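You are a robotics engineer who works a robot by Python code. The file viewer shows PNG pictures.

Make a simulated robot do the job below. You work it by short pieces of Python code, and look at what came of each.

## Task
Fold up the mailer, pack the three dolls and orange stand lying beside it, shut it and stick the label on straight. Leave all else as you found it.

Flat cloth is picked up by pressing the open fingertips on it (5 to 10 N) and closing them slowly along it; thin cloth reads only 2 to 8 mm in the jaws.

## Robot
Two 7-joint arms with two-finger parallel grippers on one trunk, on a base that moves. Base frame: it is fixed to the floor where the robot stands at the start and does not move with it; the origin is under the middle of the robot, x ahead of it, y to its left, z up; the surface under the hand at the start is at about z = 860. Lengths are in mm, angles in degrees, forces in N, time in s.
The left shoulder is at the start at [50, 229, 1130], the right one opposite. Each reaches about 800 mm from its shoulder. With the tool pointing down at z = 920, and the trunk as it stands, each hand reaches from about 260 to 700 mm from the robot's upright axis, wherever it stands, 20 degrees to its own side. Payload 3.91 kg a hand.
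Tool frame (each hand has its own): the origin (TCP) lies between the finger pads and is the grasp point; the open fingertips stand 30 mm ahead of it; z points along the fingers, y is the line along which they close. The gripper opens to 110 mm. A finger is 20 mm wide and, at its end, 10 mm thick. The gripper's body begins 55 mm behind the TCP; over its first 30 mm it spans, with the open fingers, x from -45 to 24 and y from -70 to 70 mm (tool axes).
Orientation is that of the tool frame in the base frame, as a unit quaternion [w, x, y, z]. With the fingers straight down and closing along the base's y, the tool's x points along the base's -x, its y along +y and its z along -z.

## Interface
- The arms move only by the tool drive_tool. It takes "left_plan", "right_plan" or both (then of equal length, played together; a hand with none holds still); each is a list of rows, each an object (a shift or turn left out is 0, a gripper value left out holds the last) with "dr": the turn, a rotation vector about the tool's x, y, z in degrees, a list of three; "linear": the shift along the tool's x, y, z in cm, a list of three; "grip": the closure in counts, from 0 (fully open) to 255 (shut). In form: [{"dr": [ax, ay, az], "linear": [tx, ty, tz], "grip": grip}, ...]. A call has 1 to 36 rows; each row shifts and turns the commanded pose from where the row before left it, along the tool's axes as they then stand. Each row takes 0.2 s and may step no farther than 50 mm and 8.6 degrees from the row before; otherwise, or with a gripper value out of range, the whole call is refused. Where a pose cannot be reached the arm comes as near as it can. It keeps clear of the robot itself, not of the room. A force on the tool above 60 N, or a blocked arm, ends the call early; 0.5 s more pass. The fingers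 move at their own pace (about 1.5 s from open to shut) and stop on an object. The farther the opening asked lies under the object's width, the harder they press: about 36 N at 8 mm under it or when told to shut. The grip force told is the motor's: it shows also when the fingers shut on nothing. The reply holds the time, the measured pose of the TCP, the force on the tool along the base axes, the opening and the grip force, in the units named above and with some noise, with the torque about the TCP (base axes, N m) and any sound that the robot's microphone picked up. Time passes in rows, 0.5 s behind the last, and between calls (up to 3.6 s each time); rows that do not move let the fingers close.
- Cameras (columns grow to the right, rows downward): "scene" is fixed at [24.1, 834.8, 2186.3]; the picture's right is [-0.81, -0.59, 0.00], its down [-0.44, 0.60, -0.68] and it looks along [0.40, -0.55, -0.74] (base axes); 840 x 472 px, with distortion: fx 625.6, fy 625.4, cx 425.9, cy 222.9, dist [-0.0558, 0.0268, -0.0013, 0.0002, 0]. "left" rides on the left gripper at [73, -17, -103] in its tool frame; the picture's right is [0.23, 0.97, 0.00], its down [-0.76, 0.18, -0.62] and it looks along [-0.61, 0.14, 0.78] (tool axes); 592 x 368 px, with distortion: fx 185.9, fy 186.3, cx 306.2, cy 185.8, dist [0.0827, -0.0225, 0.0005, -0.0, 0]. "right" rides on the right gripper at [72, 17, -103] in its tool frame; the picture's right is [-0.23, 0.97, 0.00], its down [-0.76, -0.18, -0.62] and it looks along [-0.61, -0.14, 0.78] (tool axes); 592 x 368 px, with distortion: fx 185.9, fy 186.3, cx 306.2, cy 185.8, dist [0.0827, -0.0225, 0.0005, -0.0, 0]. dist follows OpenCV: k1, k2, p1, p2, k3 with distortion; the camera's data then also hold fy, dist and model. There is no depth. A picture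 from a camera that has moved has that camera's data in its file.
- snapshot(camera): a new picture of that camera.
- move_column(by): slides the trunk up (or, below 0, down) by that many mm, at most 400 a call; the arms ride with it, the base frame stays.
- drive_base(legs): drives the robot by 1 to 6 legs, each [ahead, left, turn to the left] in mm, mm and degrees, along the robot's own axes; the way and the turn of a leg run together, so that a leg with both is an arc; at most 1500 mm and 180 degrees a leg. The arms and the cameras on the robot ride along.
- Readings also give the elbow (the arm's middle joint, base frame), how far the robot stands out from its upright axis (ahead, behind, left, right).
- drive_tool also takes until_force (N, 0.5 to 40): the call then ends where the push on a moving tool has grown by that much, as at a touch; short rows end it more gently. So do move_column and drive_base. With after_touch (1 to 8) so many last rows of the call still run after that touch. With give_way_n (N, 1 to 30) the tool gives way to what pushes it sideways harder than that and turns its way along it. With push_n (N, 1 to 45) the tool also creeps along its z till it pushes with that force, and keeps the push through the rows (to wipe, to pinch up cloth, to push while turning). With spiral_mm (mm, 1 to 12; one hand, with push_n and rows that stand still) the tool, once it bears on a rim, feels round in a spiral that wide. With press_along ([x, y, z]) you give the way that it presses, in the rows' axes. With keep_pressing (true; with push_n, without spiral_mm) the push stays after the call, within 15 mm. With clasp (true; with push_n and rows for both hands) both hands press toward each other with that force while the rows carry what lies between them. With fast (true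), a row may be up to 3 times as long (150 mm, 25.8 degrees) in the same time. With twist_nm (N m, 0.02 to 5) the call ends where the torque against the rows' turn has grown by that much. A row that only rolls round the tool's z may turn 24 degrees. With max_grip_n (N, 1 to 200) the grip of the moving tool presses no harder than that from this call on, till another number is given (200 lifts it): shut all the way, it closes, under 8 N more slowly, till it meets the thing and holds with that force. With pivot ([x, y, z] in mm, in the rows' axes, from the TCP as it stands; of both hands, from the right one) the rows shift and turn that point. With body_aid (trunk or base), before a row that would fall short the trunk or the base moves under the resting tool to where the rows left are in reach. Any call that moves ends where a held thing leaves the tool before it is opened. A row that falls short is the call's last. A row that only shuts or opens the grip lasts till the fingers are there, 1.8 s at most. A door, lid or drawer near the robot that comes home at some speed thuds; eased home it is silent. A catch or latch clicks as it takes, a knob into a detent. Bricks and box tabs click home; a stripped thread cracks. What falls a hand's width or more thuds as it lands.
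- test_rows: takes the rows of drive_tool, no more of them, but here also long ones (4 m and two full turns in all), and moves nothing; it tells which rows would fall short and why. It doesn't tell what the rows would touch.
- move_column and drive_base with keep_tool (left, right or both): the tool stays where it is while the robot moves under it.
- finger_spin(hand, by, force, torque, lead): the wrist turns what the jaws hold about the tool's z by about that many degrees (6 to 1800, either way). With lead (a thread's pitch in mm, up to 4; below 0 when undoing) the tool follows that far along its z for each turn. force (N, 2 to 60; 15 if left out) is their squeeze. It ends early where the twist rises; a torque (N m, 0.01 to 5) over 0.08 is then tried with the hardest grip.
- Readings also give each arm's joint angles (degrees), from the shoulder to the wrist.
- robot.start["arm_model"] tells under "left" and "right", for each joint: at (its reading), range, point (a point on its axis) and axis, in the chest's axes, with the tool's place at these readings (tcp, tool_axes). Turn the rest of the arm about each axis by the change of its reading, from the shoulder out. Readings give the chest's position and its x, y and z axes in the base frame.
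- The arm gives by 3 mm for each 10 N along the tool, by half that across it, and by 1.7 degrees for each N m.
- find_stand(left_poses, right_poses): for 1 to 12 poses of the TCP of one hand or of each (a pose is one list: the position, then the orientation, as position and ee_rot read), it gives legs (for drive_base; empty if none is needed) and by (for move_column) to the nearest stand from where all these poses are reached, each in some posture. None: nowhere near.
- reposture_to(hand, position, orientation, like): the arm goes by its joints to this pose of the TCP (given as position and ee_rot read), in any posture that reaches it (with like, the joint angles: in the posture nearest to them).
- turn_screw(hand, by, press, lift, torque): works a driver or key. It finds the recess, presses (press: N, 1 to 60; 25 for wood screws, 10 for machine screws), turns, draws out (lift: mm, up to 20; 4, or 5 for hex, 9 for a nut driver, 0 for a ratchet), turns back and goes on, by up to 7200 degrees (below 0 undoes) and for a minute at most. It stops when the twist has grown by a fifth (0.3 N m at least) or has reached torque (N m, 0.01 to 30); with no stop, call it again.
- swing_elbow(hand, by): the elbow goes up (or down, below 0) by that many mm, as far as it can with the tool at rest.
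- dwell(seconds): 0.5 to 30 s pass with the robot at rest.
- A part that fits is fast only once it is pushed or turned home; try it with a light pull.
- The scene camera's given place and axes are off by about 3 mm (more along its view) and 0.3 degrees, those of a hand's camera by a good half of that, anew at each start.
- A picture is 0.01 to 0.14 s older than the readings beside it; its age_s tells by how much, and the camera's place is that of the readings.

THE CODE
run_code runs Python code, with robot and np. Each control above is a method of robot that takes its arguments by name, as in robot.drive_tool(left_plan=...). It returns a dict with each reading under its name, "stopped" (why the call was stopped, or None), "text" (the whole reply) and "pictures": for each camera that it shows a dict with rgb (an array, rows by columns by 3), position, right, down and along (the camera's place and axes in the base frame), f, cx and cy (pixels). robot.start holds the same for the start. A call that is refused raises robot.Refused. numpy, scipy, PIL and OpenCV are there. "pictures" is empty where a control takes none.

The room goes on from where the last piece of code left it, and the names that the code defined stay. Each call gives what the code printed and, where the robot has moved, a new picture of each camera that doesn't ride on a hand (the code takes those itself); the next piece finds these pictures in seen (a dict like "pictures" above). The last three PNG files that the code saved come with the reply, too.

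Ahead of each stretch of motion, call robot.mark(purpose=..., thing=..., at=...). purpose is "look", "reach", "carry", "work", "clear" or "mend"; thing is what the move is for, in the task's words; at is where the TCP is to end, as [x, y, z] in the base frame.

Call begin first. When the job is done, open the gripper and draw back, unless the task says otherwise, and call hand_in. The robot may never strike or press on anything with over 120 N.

Request:
begin()

```text
The code runs in /workdir/runs/start0.
time_s: 0.0
left_position: [517.5, 291.9, 1066.7]
left_ee_rot: [0.0, 0.0, 1.0, 0.0]
left_force: [0.3, 0.4, 0.3]
left_ft_torque: [0.01, 0.02, -0.02]
left_gripper_width: 110.0
left_grasp_force: 0.1
left_joint angles: [97.0, 46.6, -77.2, 81.3, -87.8, 108.3, -144.4]
left_elbow: [277.6, 437.6, 1163.6]
right_position: [392.6, -137.0, 1047.1]
right_ee_rot: [0.0, -0.001, 1.0, -0.001]
right_force: [-0.7, -0.1, 0.0]
right_ft_torque: [0.01, -0.04, 0.0]
right_gripper_width: 109.9
right_grasp_force: 0.0
right_joint angles: [83.2, 35.8, -61.0, 112.7, -85.3, 115.2, -103.4]
right_elbow: [309.8, -394.6, 1108.7]
trunk travel left (down, up): [-350.0, 153.0]
robot x, y, heading: [-1.3, 0.1, 0.0]
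stands out: [566.0, 295.0, 508.0, 465.0]
chest position: [0.3, -0.4, 1129.4]
chest axes: [[1.0, 0.0, 0.0], [0.0, 1.0, 0.0], [0.0, 0.0, 1.0]]
at 0 s; pictures: scene
```

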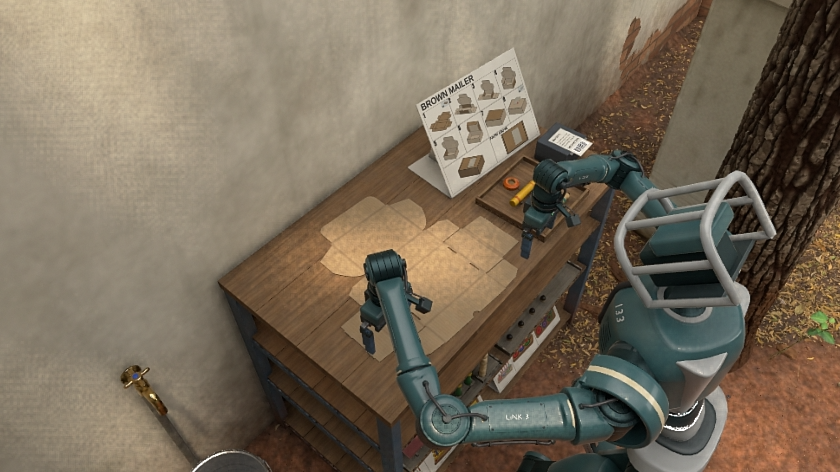

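```python
from PIL import Image
import cv2, json
print(robot.start.keys())
print(robot.start['arm_model'])
print([m for m in dir(robot) if not m.startswith('_')])
P={}
for c in ['scene','left','right']:
    r=robot.snapshot(camera=c)
    P[c]=r['pictures'][c]
    print({k:v for k,v in P[c].items() if k!='rgb'})
def up(im,s,name):
    Image.fromarray(im).resize((int(im.shape[1]*s),int(im.shape[0]*s)),Image.LANCZOS).save(name)
up(P['scene']['rgb'][30:400,280:630],4,'s.png')
up(P['left']['rgb'],2.5,'l.png')
up(P['right']['rgb'],2.5,'r.png')
```

```text
dict_keys(['stopped', 'text', 'time_s', 'left_position', 'left_ee_rot', 'left_force', 'left_ft_torque', 'left_gripper_width', 'left_grasp_force', 'left_joint angles', 'left_elbow', 'right_position', 'right_ee_rot', 'right_force', 'right_ft_torque', 'right_gripper_width', 'right_grasp_force', 'right_joint angles', 'right_elbow', 'trunk travel left (down, up)', 'robot x, y, heading', 'stands out', 'chest position', 'chest axes', 'pictures', 'arm_model'])
{'left': {'at': [96.98, 46.62, -77.25, 81.25, -87.82, 108.32, -144.39], 'range': [[-66.0, 170.0], [-23.0, 147.0], [-147.0, 147.0], [2.0, 144.0], [-164.0, 164.0], [-115.0, 115.0], [-172.0, 172.0]], 'point': [[50.0, 164.6, 0.0], [50.0, 229.0, 0.0], [113.4, 296.6, 7.8], [274.9, 440.9, 32.0], [360.5, 404.3, 62.9], [518.1, 291.8, 127.0], [518.1, 291.8, 72.0]], 'axis': [[0.0, -1.0, 0.0], [-0.1215, 0.0, 0.9926], [-0.6818, -0.7268, -0.0834], [0.2777, -0.1516, -0.9486], [-0.7726, 0.5516, -0.3144], [0.5811, 0.8139, 0.0], [0.0, 0.0, 1.0]], 'slides': [False, False, False, False, False, False, False], 'tcp': [518.1, 291.8, -63.0], 'tool_axes': [[-1.0, -0.0014, 0.0], [-0.0014, 1.0, 0.0], [0.0, 0.0, -1.0]]}, 'right': {'at': [83.21, 35.78, -61.01, 112.74, -85.3, 115.16, -103.42], 'range': [[-66.0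, 170.0], [-23.0, 147.0], [-147.0, 147.0], [2.0, 144.0], [-164.0, 164.0], [-115.0, 115.0], [-172.0, 172.0]], 'point': [[50.0, -164.6, 0.0], [50.0, -229.0, 0.0], [124.9, -283.4, -8.9], [311.0, -396.1, -21.3], [350.4, -316.8, 21.0], [393.2, -137.2, 107.7], [393.2, -137.2, 52.7]], 'axis': [[0.0, -1.0, 0.0], [-0.1183, 0.0, -0.993], [0.8056, -0.5847, -0.096], [-0.178, -0.3932, 0.9021], [0.2099, 0.8804, 0.4252], [-0.9727, 0.232, 0.0], [0.0, 0.0, -1.0]], 'slides': [False, False, False, False, False, False, False], 'tcp': [393.2, -137.2, -82.3], 'tool_axes': [[-1.0, -0.0001, 0.0], [-0.0001, 1.0, 0.0], [0.0, 0.0, -1.0]]}}
['Refused', 'start']
{'position': array([  24.1,  834.8, 2186.3]), 'right': array([-0.8071, -0.5904,  0.    ]), 'down': array([-0.4354,  0.5952, -0.6754]), 'along': array([ 0.3988, -0.5451, -0.7375]), 'f': 625.6, 'cx': 425.9, 'cy': 222.9, 'fy': 625.4, 'dist': array([-0.0558,  0.0268, -0.0013,  0.0002,  0.    ]), 'model': 'radial', 'age_s': 0.074}
{'position': array([ 446. ,  275.5, 1171.2]), 'right': array([-2.289e-01,  9.734e-01,  5.000e-04]), 'down': array([0.7606, 0.1786, 0.6241]), 'along': array([ 0.6075,  0.1431, -0.7812]), 'f': 185.9, 'cx': 306.2, 'cy': 185.8, 'fy': 186.3, 'dist': array([ 0.0827, -0.0225,  0.0005, -0.    ,  0.    ]), 'model': 'radial', 'age_s': 0.055}
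{'position': array([ 321.2, -121.5, 1152.9]), 'right': array([ 2.261e-01,  9.741e-01, -4.000e-04]), 'down': array([ 0.7616, -0.1765,  0.6235]), 'along': array([ 0.6072, -0.1413, -0.7818]), 'f': 185.9, 'cx': 306.2, 'cy': 185.8, 'fy': 186.3, 'dist': array([ 0.0827, -0.0225,  0.0005, -0.    ,  0.    ]), 'model': 'radial', 'age_s': 0.038}
at 0 s; pictures: s.png, l.png, r.png
```

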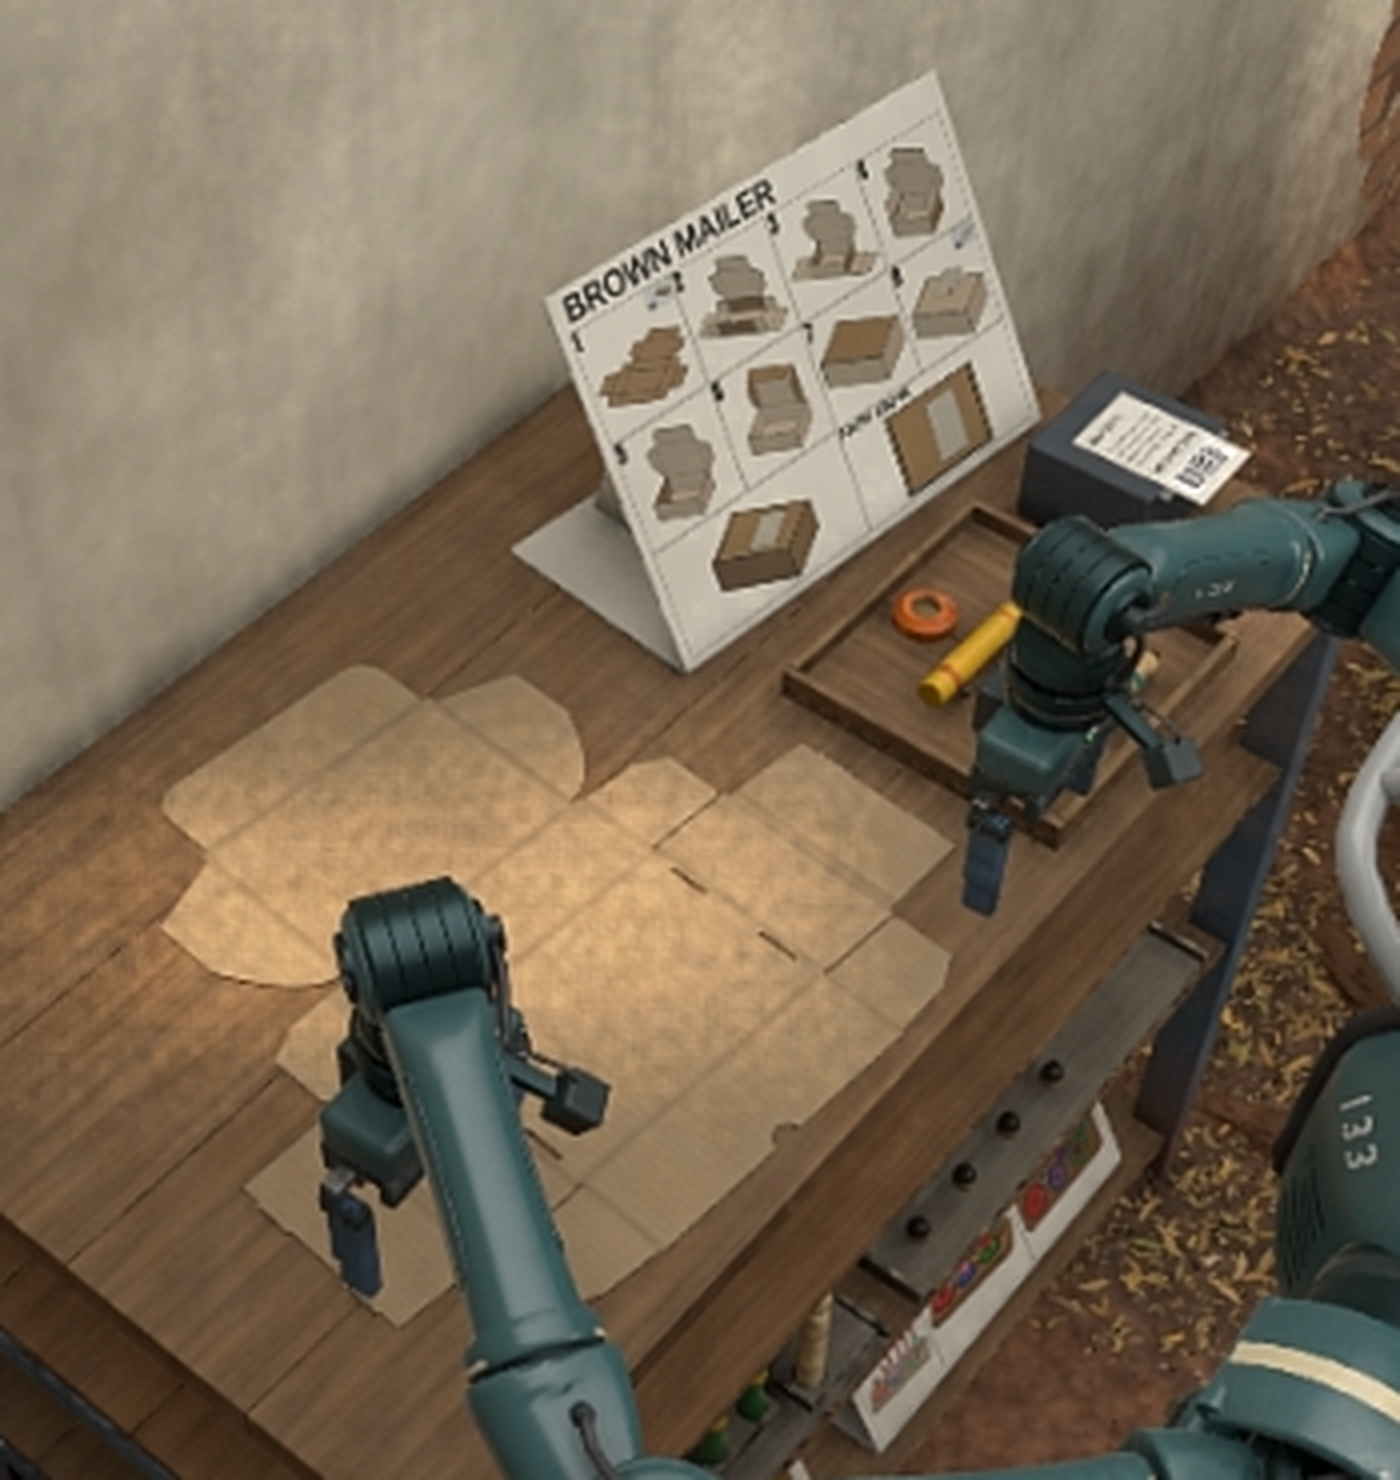

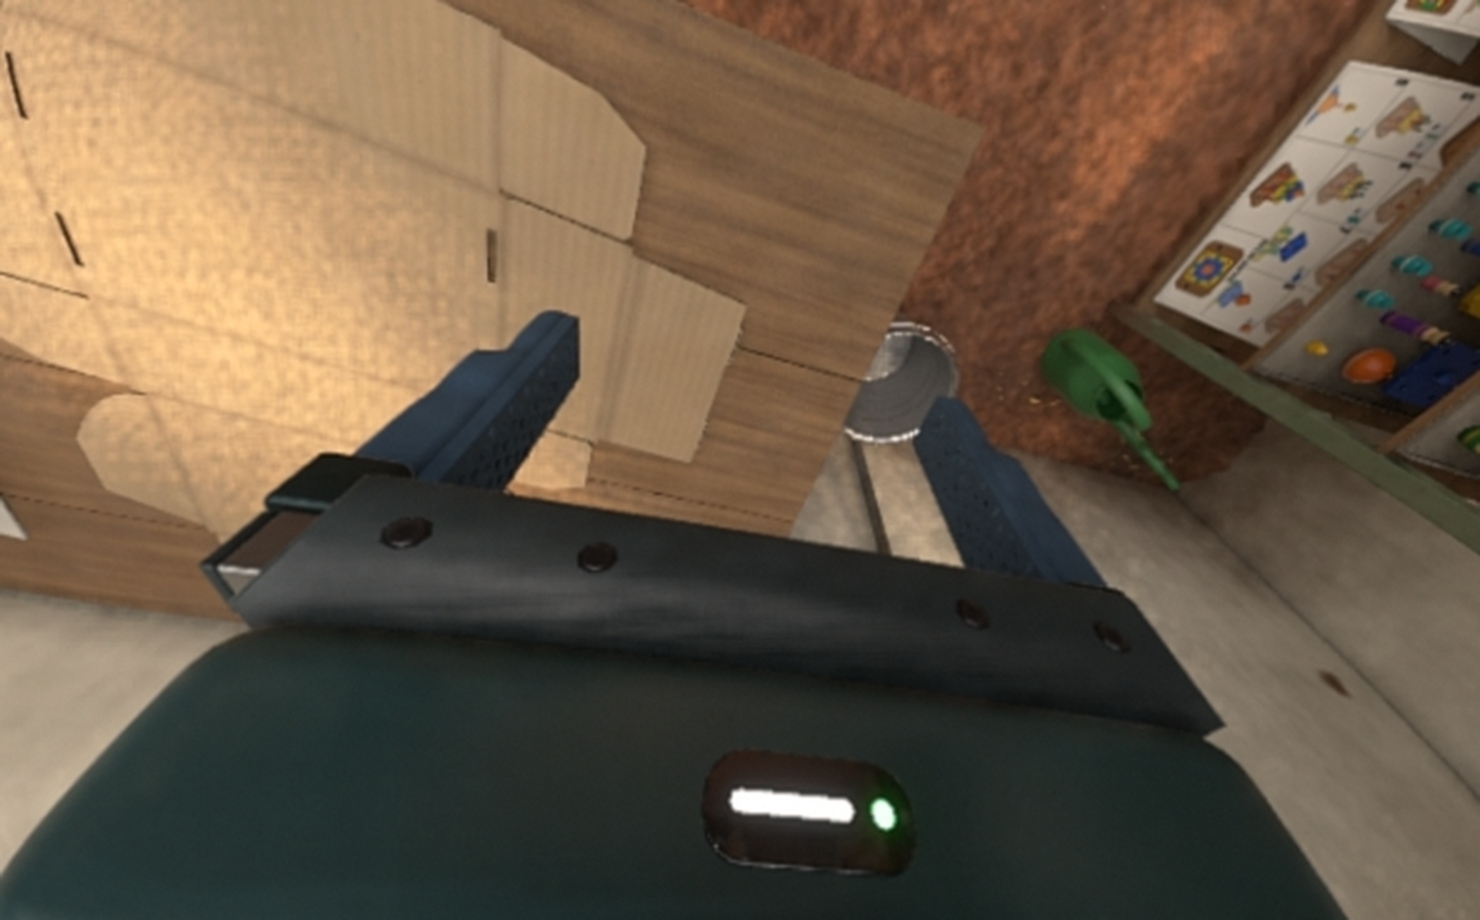

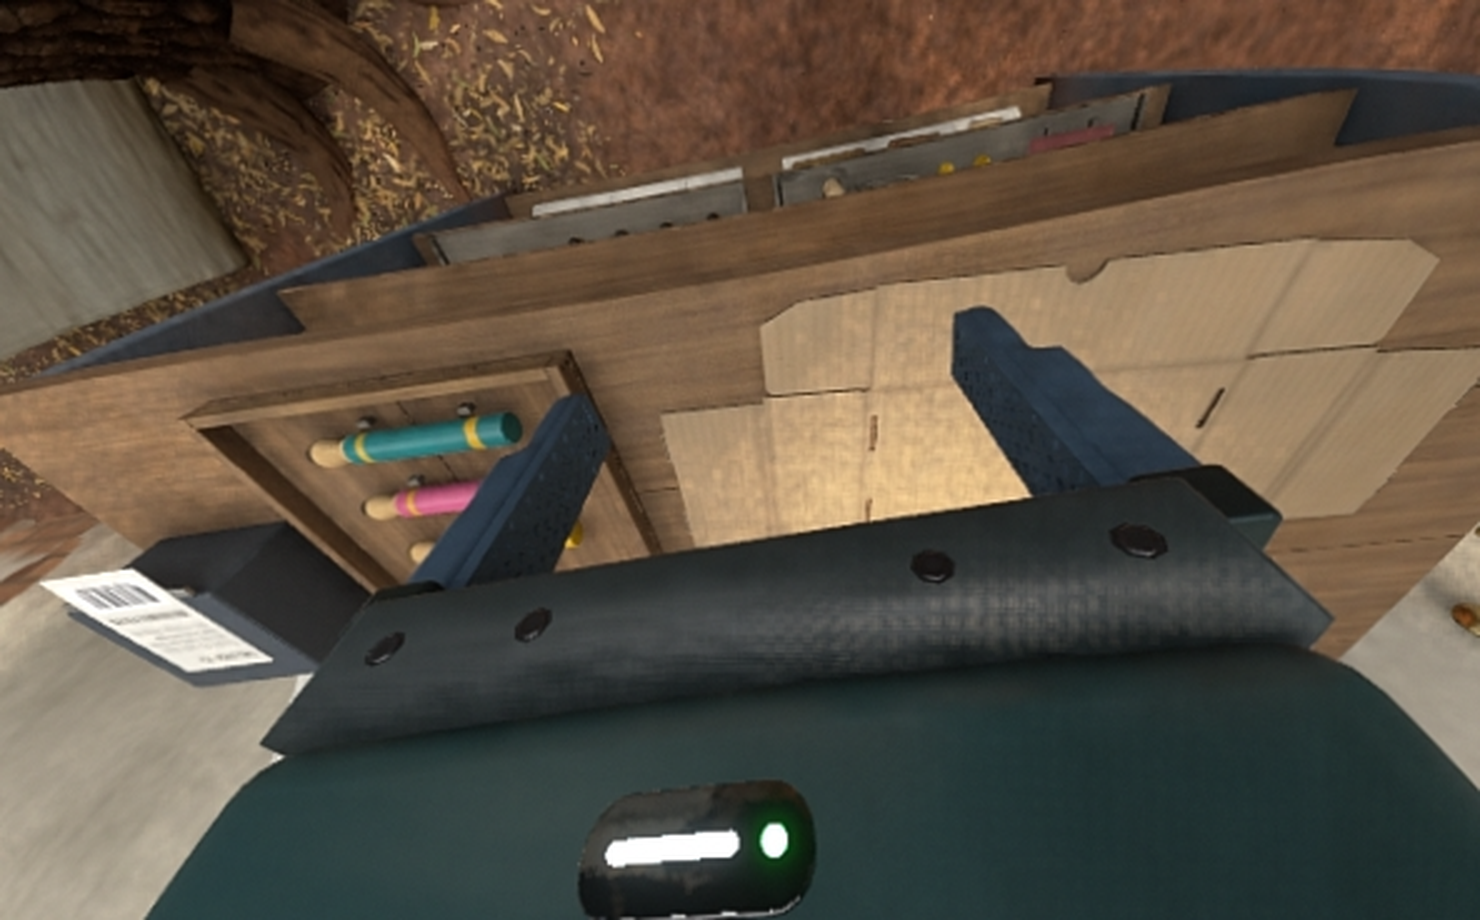

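```python
from scipy.spatial.transform import Rotation as Rot
def Kmat(p): return np.array([[p['f'],0,p['cx']],[0,p.get('fy',p['f']),p['cy']],[0,0,1.]])
def Rcam(p): return np.array([p['right'],p['down'],p['along']],float)
def proj(p,X):
    X=np.atleast_2d(np.asarray(X,float))
    c=(X-np.asarray(p['position']))@Rcam(p).T
    x=c[:,0]/c[:,2]; y=c[:,1]/c[:,2]
    k1,k2,p1,p2,k3=p['dist']
    r2=x*x+y*y
    d=1+k1*r2+k2*r2*r2+k3*r2**3
    xd=x*d+2*p1*x*y+p2*(r2+2*x*x); yd=y*d+p1*(r2+2*y*y)+2*p2*x*y
    uv=np.stack([p['f']*xd+p['cx'],p.get('fy',p['f'])*yd+p['cy']],1)
    uv[(c[:,2]<=1)|(r2>4.2)]=-1000
    return uv
def ray(p,uv):
    uv=np.atleast_2d(np.asarray(uv,float))
    n=cv2.undistortPointsIter(uv.reshape(-1,1,2),Kmat(p),np.asarray(p['dist'],float),None,None,(cv2.TERM_CRITERIA_COUNT|cv2.TERM_CRITERIA_EPS,100,1e-9)).reshape(-1,2)
    d=np.c_[n,np.ones(len(n))]@Rcam(p)
    return d/np.linalg.norm(d,axis=1,keepdims=True)
def onz(p,uv,z=860):
    d=ray(p,uv); o=np.asarray(p['position'])
    return o+d*((z-o[2])/d[:,2])[:,None]
def tri(obs):
    A=np.zeros((3,3));b=np.zeros(3)
    for p,uv in obs:
        d=ray(p,uv)[0];M=np.eye(3)-np.outer(d,d);A+=M;b+=M@np.asarray(p['position'])
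    X=np.linalg.solve(A,b)
    return X,[np.round(proj(p,X)[0]-np.array(uv),1) for p,uv in obs]
def avgsnap(c,n=8):
    ims=[];ps=[]
    for i in range(n):
        p=robot.snapshot(camera=c)['pictures'][c]; ims.append(p['rgb'].astype(float)); ps.append(p)
    p=dict(p); p['rgb']=np.mean(ims,0).round().astype(np.uint8)
    for k in ['position','right','down','along']: p[k]=np.mean([q[k] for q in ps],0)
    return p
def ortho(p,x0,x1,y0,y1,z=860,s=2,grid=50,name=None,gain=1):
    # picture: up = +x, left = +y
    xs=x1-np.arange(int((x1-x0)*s))/s; ys=y1-np.arange(int((y1-y0)*s))/s
    X,Y=np.meshgrid(xs,ys,indexing='ij')
    uv=proj(p,np.c_[X.ravel(),Y.ravel(),np.full(X.size,z)]).astype(np.float32)
    im=cv2.remap(p['rgb'],uv[:,0].reshape(X.shape),uv[:,1].reshape(X.shape),cv2.INTER_CUBIC)
    im=np.clip(im*float(gain),0,255).astype(np.uint8)
    if grid:
        for x in range(int(np.ceil(x0/grid)*grid),int(x1)+1,grid):
            for y in range(int(np.ceil(y0/grid)*grid),int(y1)+1,grid):
                cv2.drawMarker(im,(int((y1-y)*s),int((x1-x)*s)),(0,255,255),cv2.MARKER_CROSS,7,1)
            cv2.putText(im,str(x),(2,int((x1-x)*s)+4),0,0.45,(255,255,0),1)
        for y in range(int(np.ceil(y0/grid)*grid),int(y1)+1,grid):
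            cv2.putText(im,str(y),(int((y1-y)*s)-14,12),0,0.45,(255,255,0),1)
    if name: Image.fromarray(im).save(name)
    return im
P0={c:avgsnap(c,10) for c in ['scene','left','right']}
ortho(P0['scene'],250,900,-600,450,s=1.6,name='so.png')
ortho(P0['left'],280,850,-250,400,s=2.2,name='lo.png')
ortho(P0['right'],280,700,-600,400,s=1.7,name='ro.png');
```

```text
at 0 s; pictures: so.png, lo.png, ro.png
```

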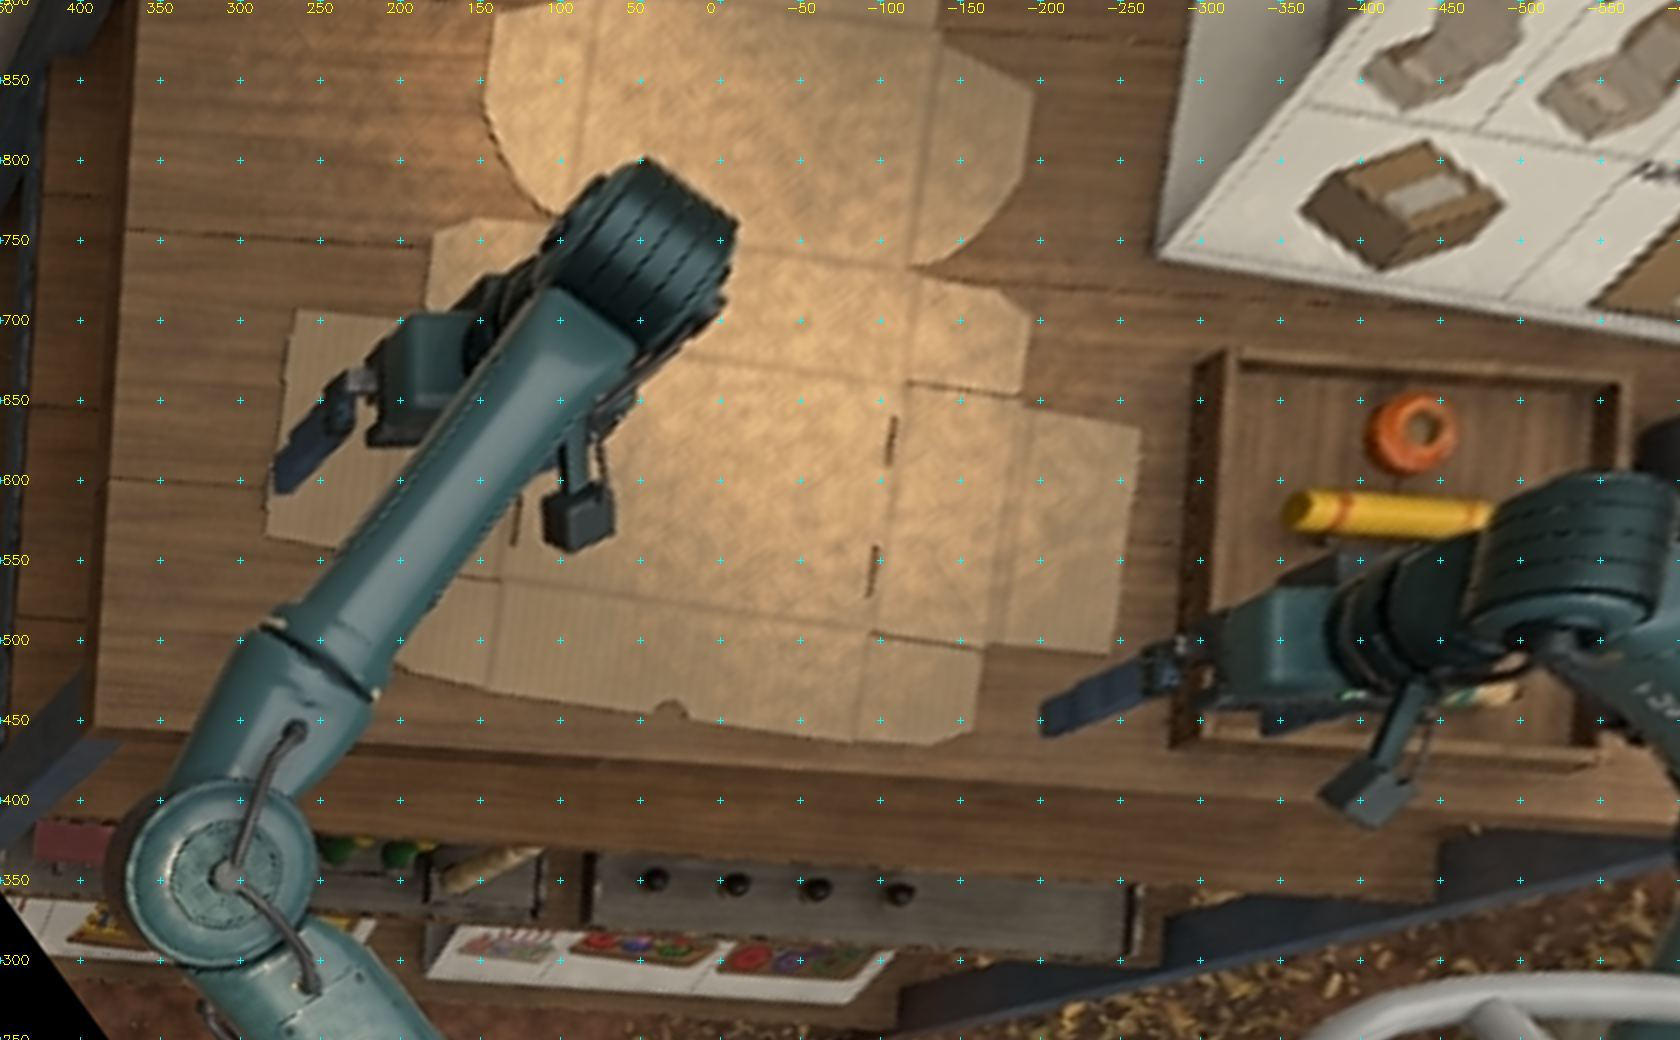

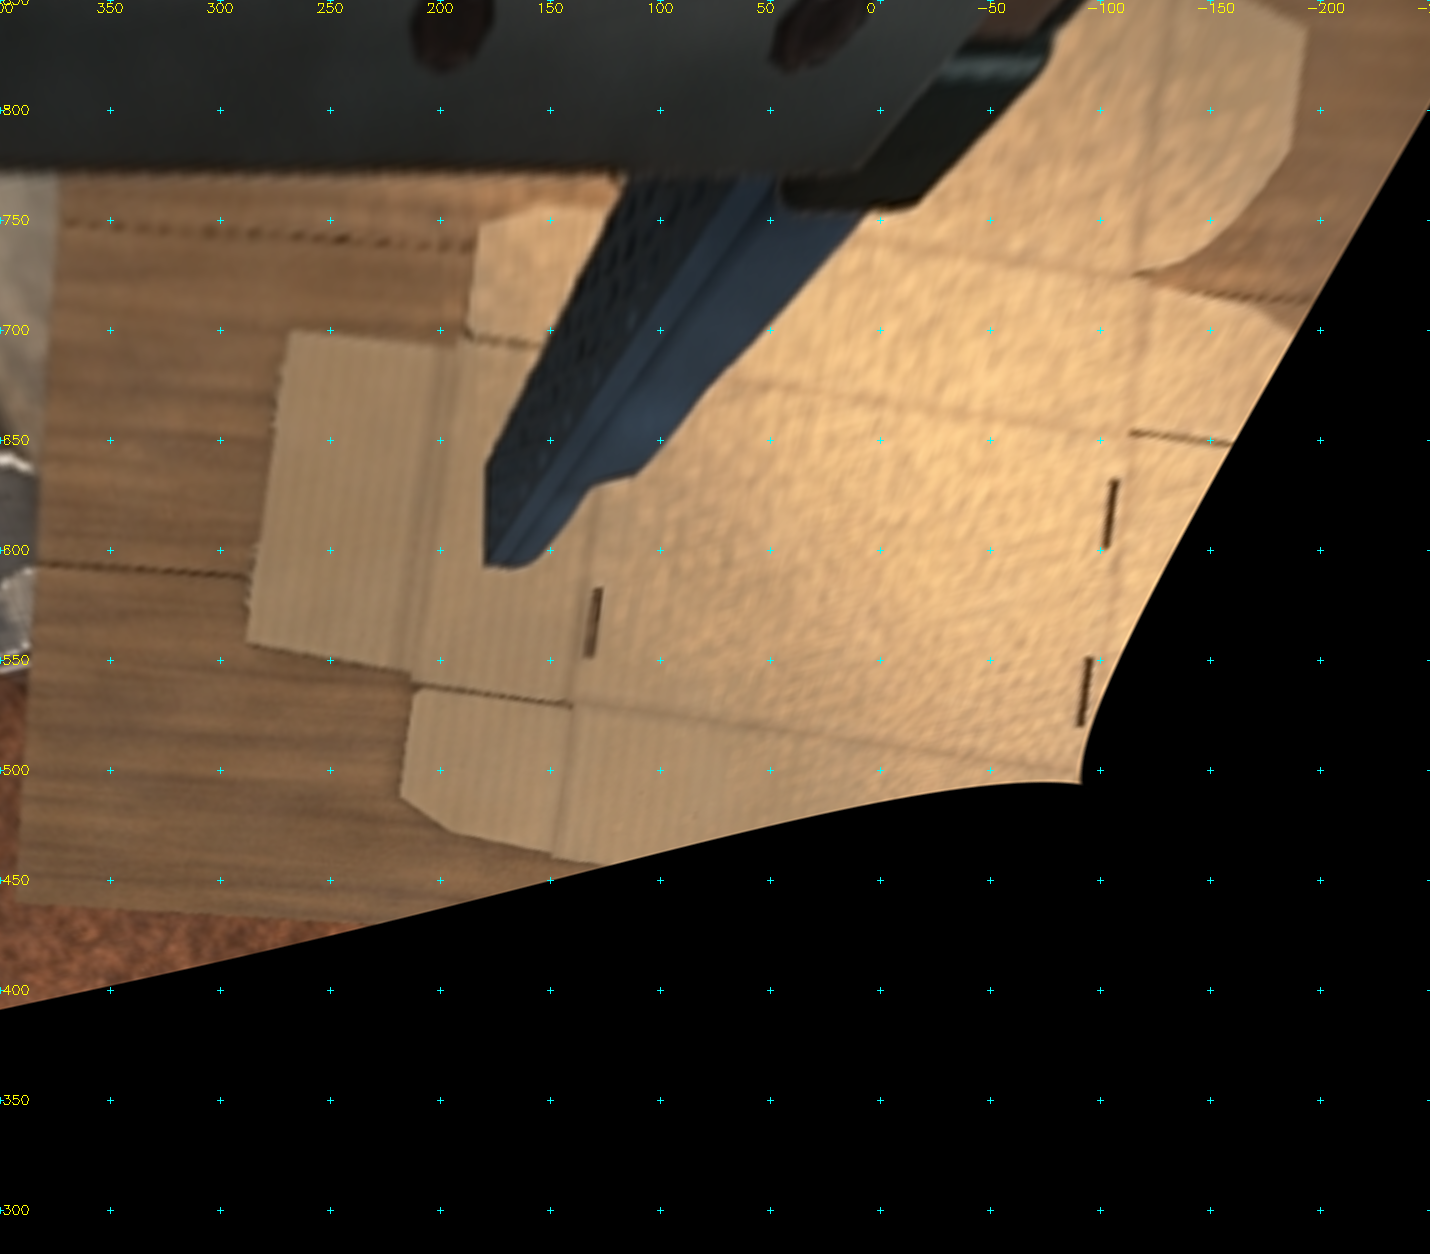

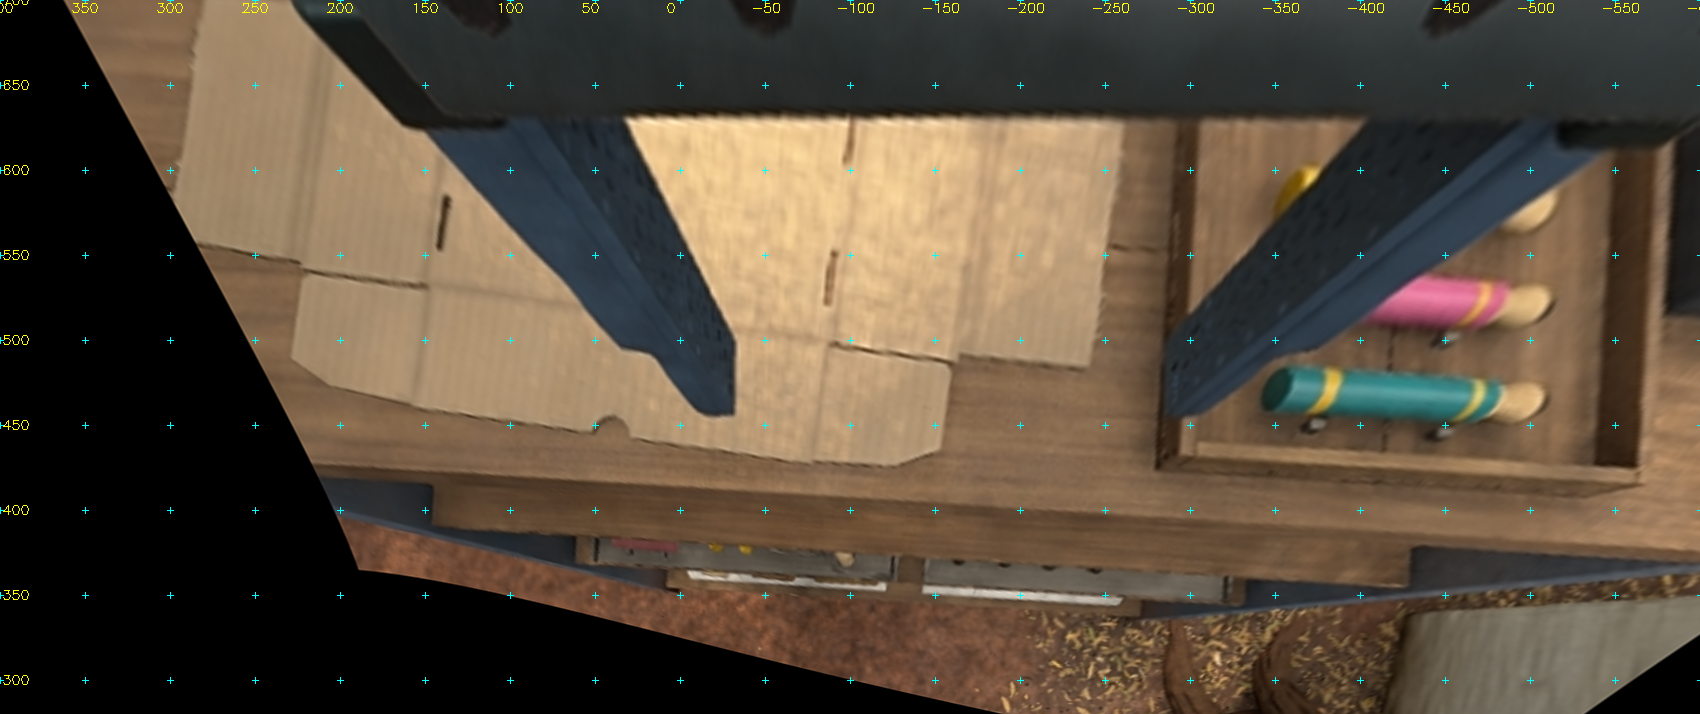

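```python
PS=avgsnap('scene',30)
src=np.float32([[547/4+280,297/4+30],[934/4+280,70/4+30],[1042/4+280,415/4+30],[688/4+280,672/4+30]])-0.375
dst=np.float32([[0,0],[1600,0],[1600,1300],[0,1300]])
H=cv2.getPerspectiveTransform(src,dst)
im=cv2.warpPerspective(PS['rgb'],H,(1600,1300),flags=cv2.INTER_LANCZOS4)
Image.fromarray(im).save('card.png')
ortho(PS,400,1080,-320,420,s=2,name='so.png');
up(PS['rgb'][110:260,460:620],9,'tray.png')
```

```text
at 0 s; pictures: card.png, so.png, tray.png
```

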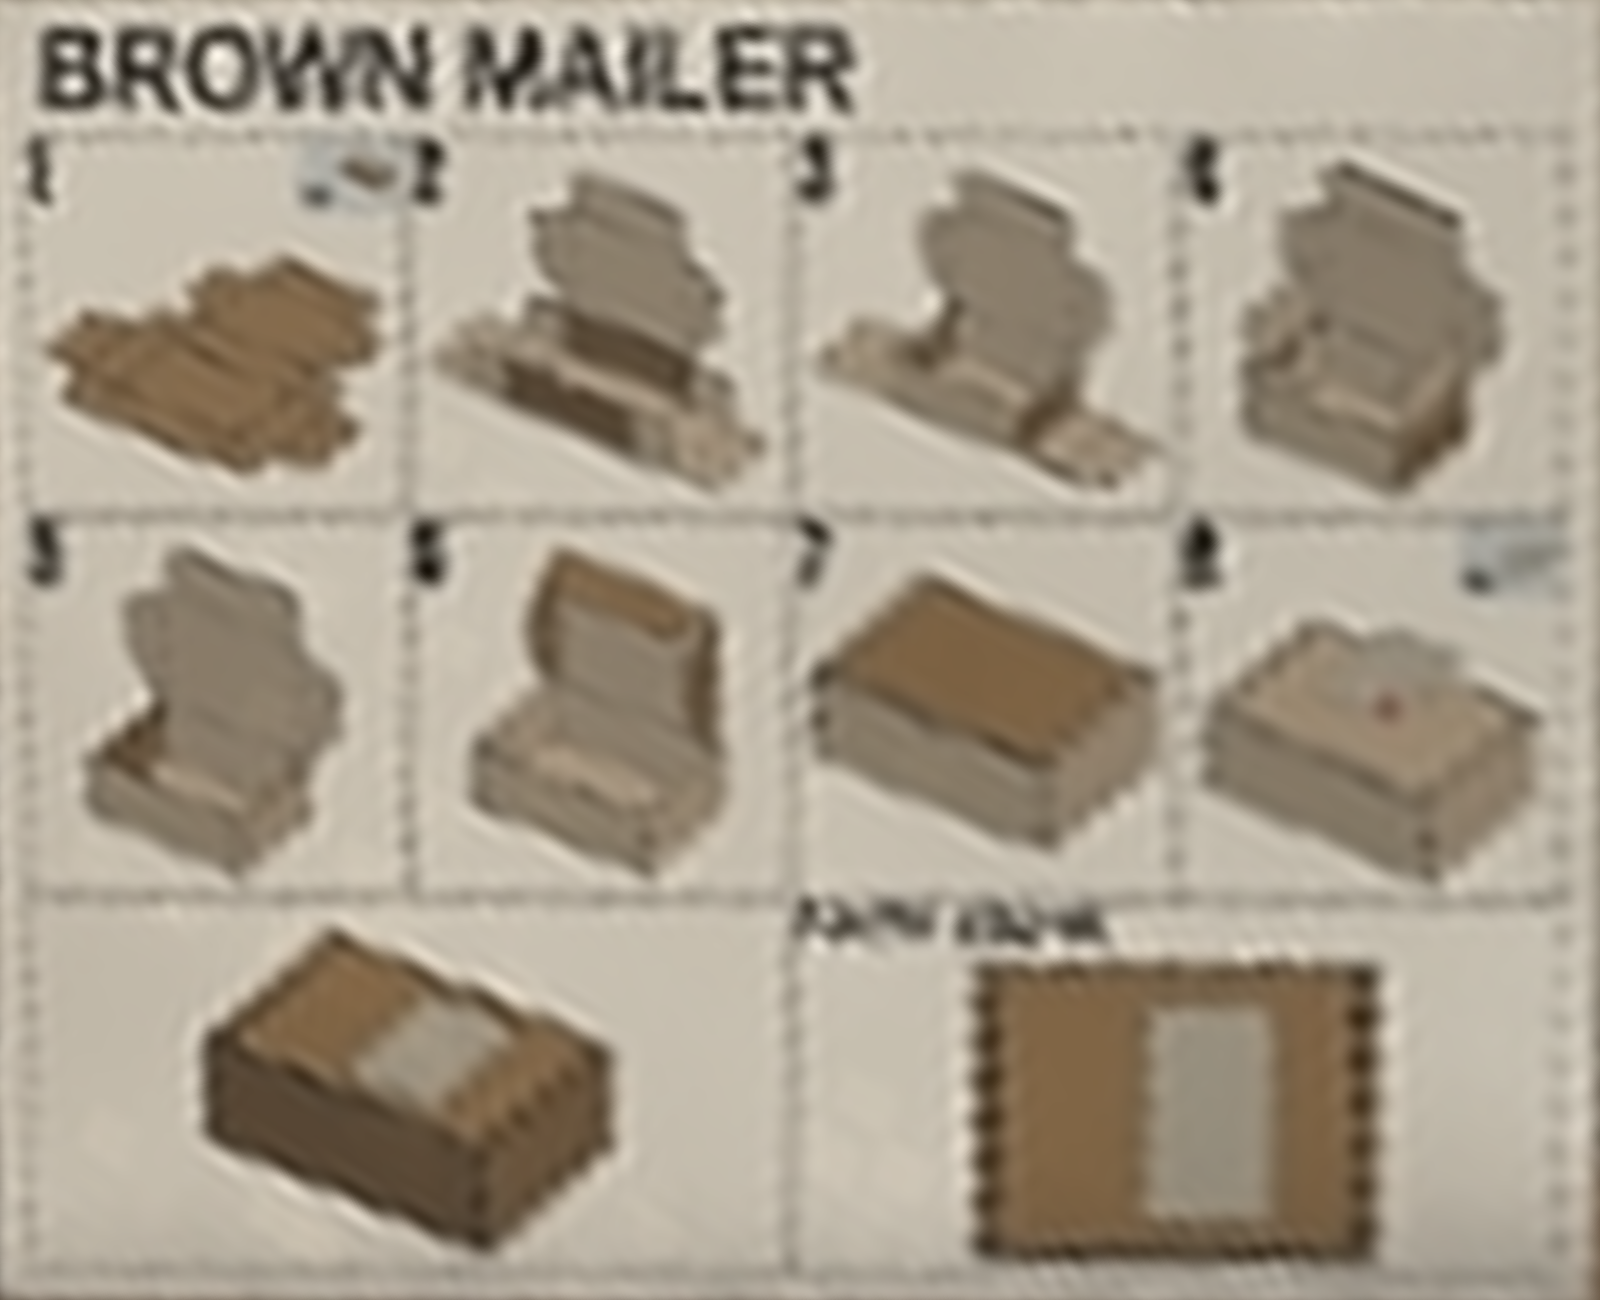

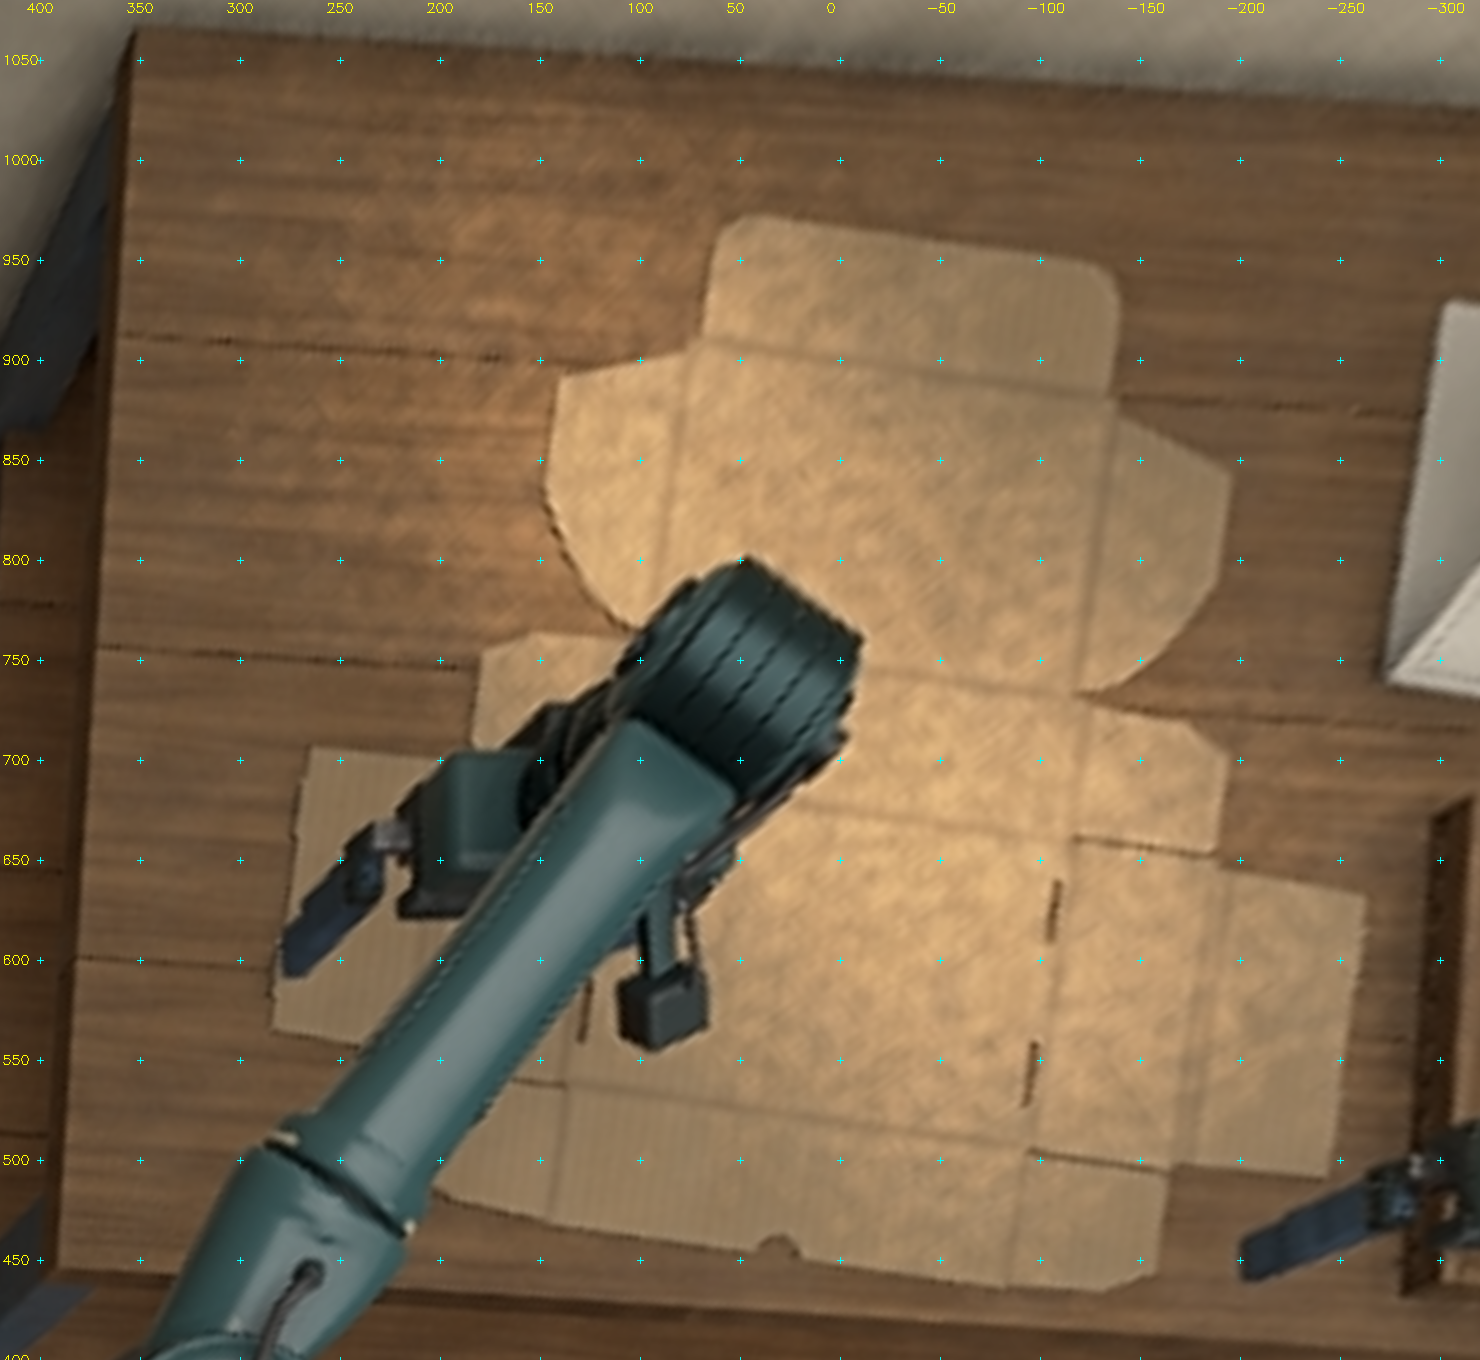

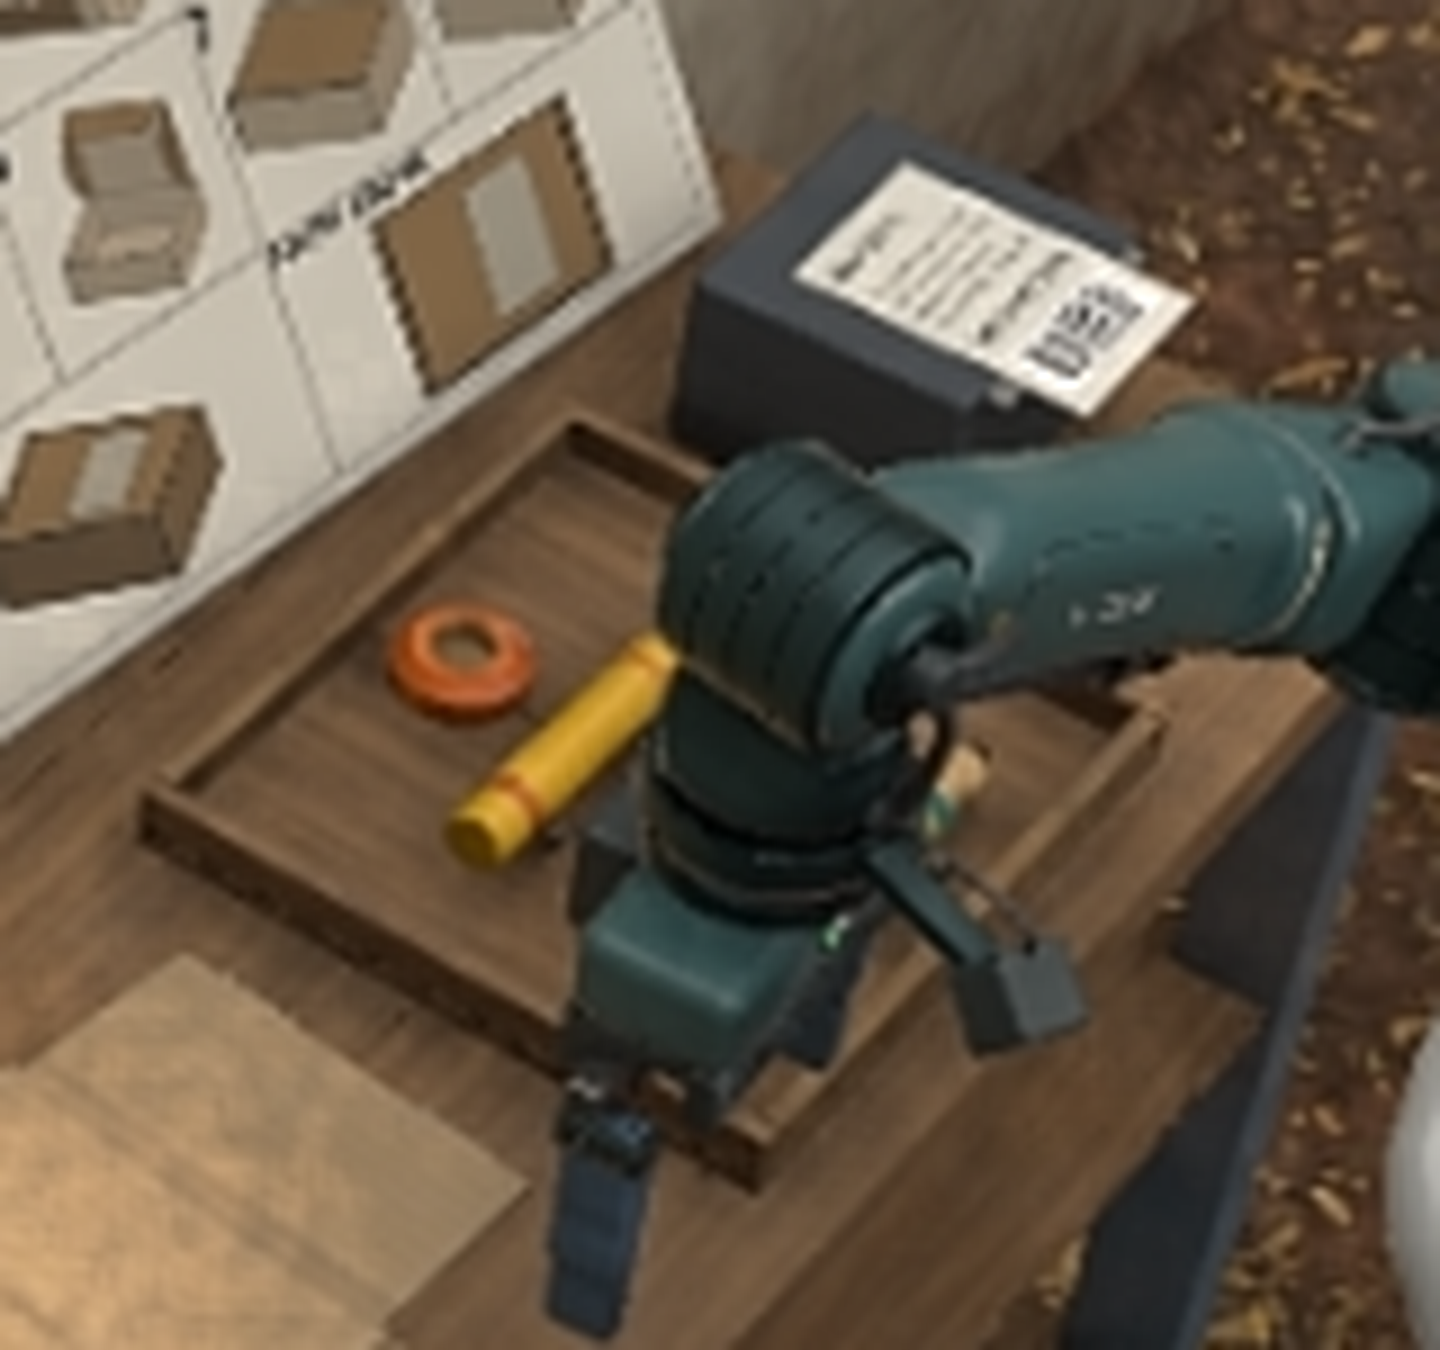

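```python
class Fr:
    def __init__(s,x,y,a,z=860.): s.set(x,y,a,z)
    def set(s,x,y,a,z=860.):
        s.o=np.array([x,y,z],float); s.a=a; s.R=Rot.from_euler('z',a,degrees=True).as_matrix()
    def W(s,p): return np.asarray(p,float)@s.R.T+s.o
    def B(s,p): return (np.asarray(p,float)-s.o)@s.R
def orthoB(p,F,u0,u1,v0,v1,w=3,s=3,grid=20,name=None,gain=1,lab=True):
    us=u1-np.arange(int((u1-u0)*s))/s; vs=v1-np.arange(int((v1-v0)*s))/s
    U,V=np.meshgrid(us,vs,indexing='ij')
    uv=proj(p,F.W(np.c_[U.ravel(),V.ravel(),np.full(U.size,w)])).astype(np.float32)
    im=cv2.remap(p['rgb'],uv[:,0].reshape(U.shape),uv[:,1].reshape(U.shape),cv2.INTER_CUBIC)
    im=np.clip(im*float(gain),0,255).astype(np.uint8)
    if grid:
        for x in range(int(np.ceil(u0/grid)*grid),int(u1)+1,grid):
            for y in range(int(np.ceil(v0/grid)*grid),int(v1)+1,grid):
                cv2.drawMarker(im,(int((v1-y)*s),int((u1-x)*s)),(0,255,255),cv2.MARKER_CROSS,5,1)
            cv2.putText(im,str(x),(2,int((u1-x)*s)+4),0,0.4,(255,255,0),1)
        for y in range(int(np.ceil(v0/grid)*grid),int(v1)+1,grid):
            cv2.putText(im,str(y),(int((v1-y)*s)-14,12),0,0.4,(255,255,0),1)
    if name: Image.fromarray(im).save(name)
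    return im
BF=Fr(590,15,-7.2)
orthoB(P0['left'],BF,-170,180,-220,300,s=3.2,name='lo.png')
orthoB(P0['right'],BF,-180,70,-300,300,s=3,name='ro.png')
a=P0['left']['rgb'][110:210,150:260]; b=P0['right']['rgb'][110:210,360:470]
up(np.clip(np.hstack([a,b])*1.5,0,255).astype(np.uint8),8,'f.png')
```

```text
at 0 s; pictures: lo.png, ro.png, f.png
```

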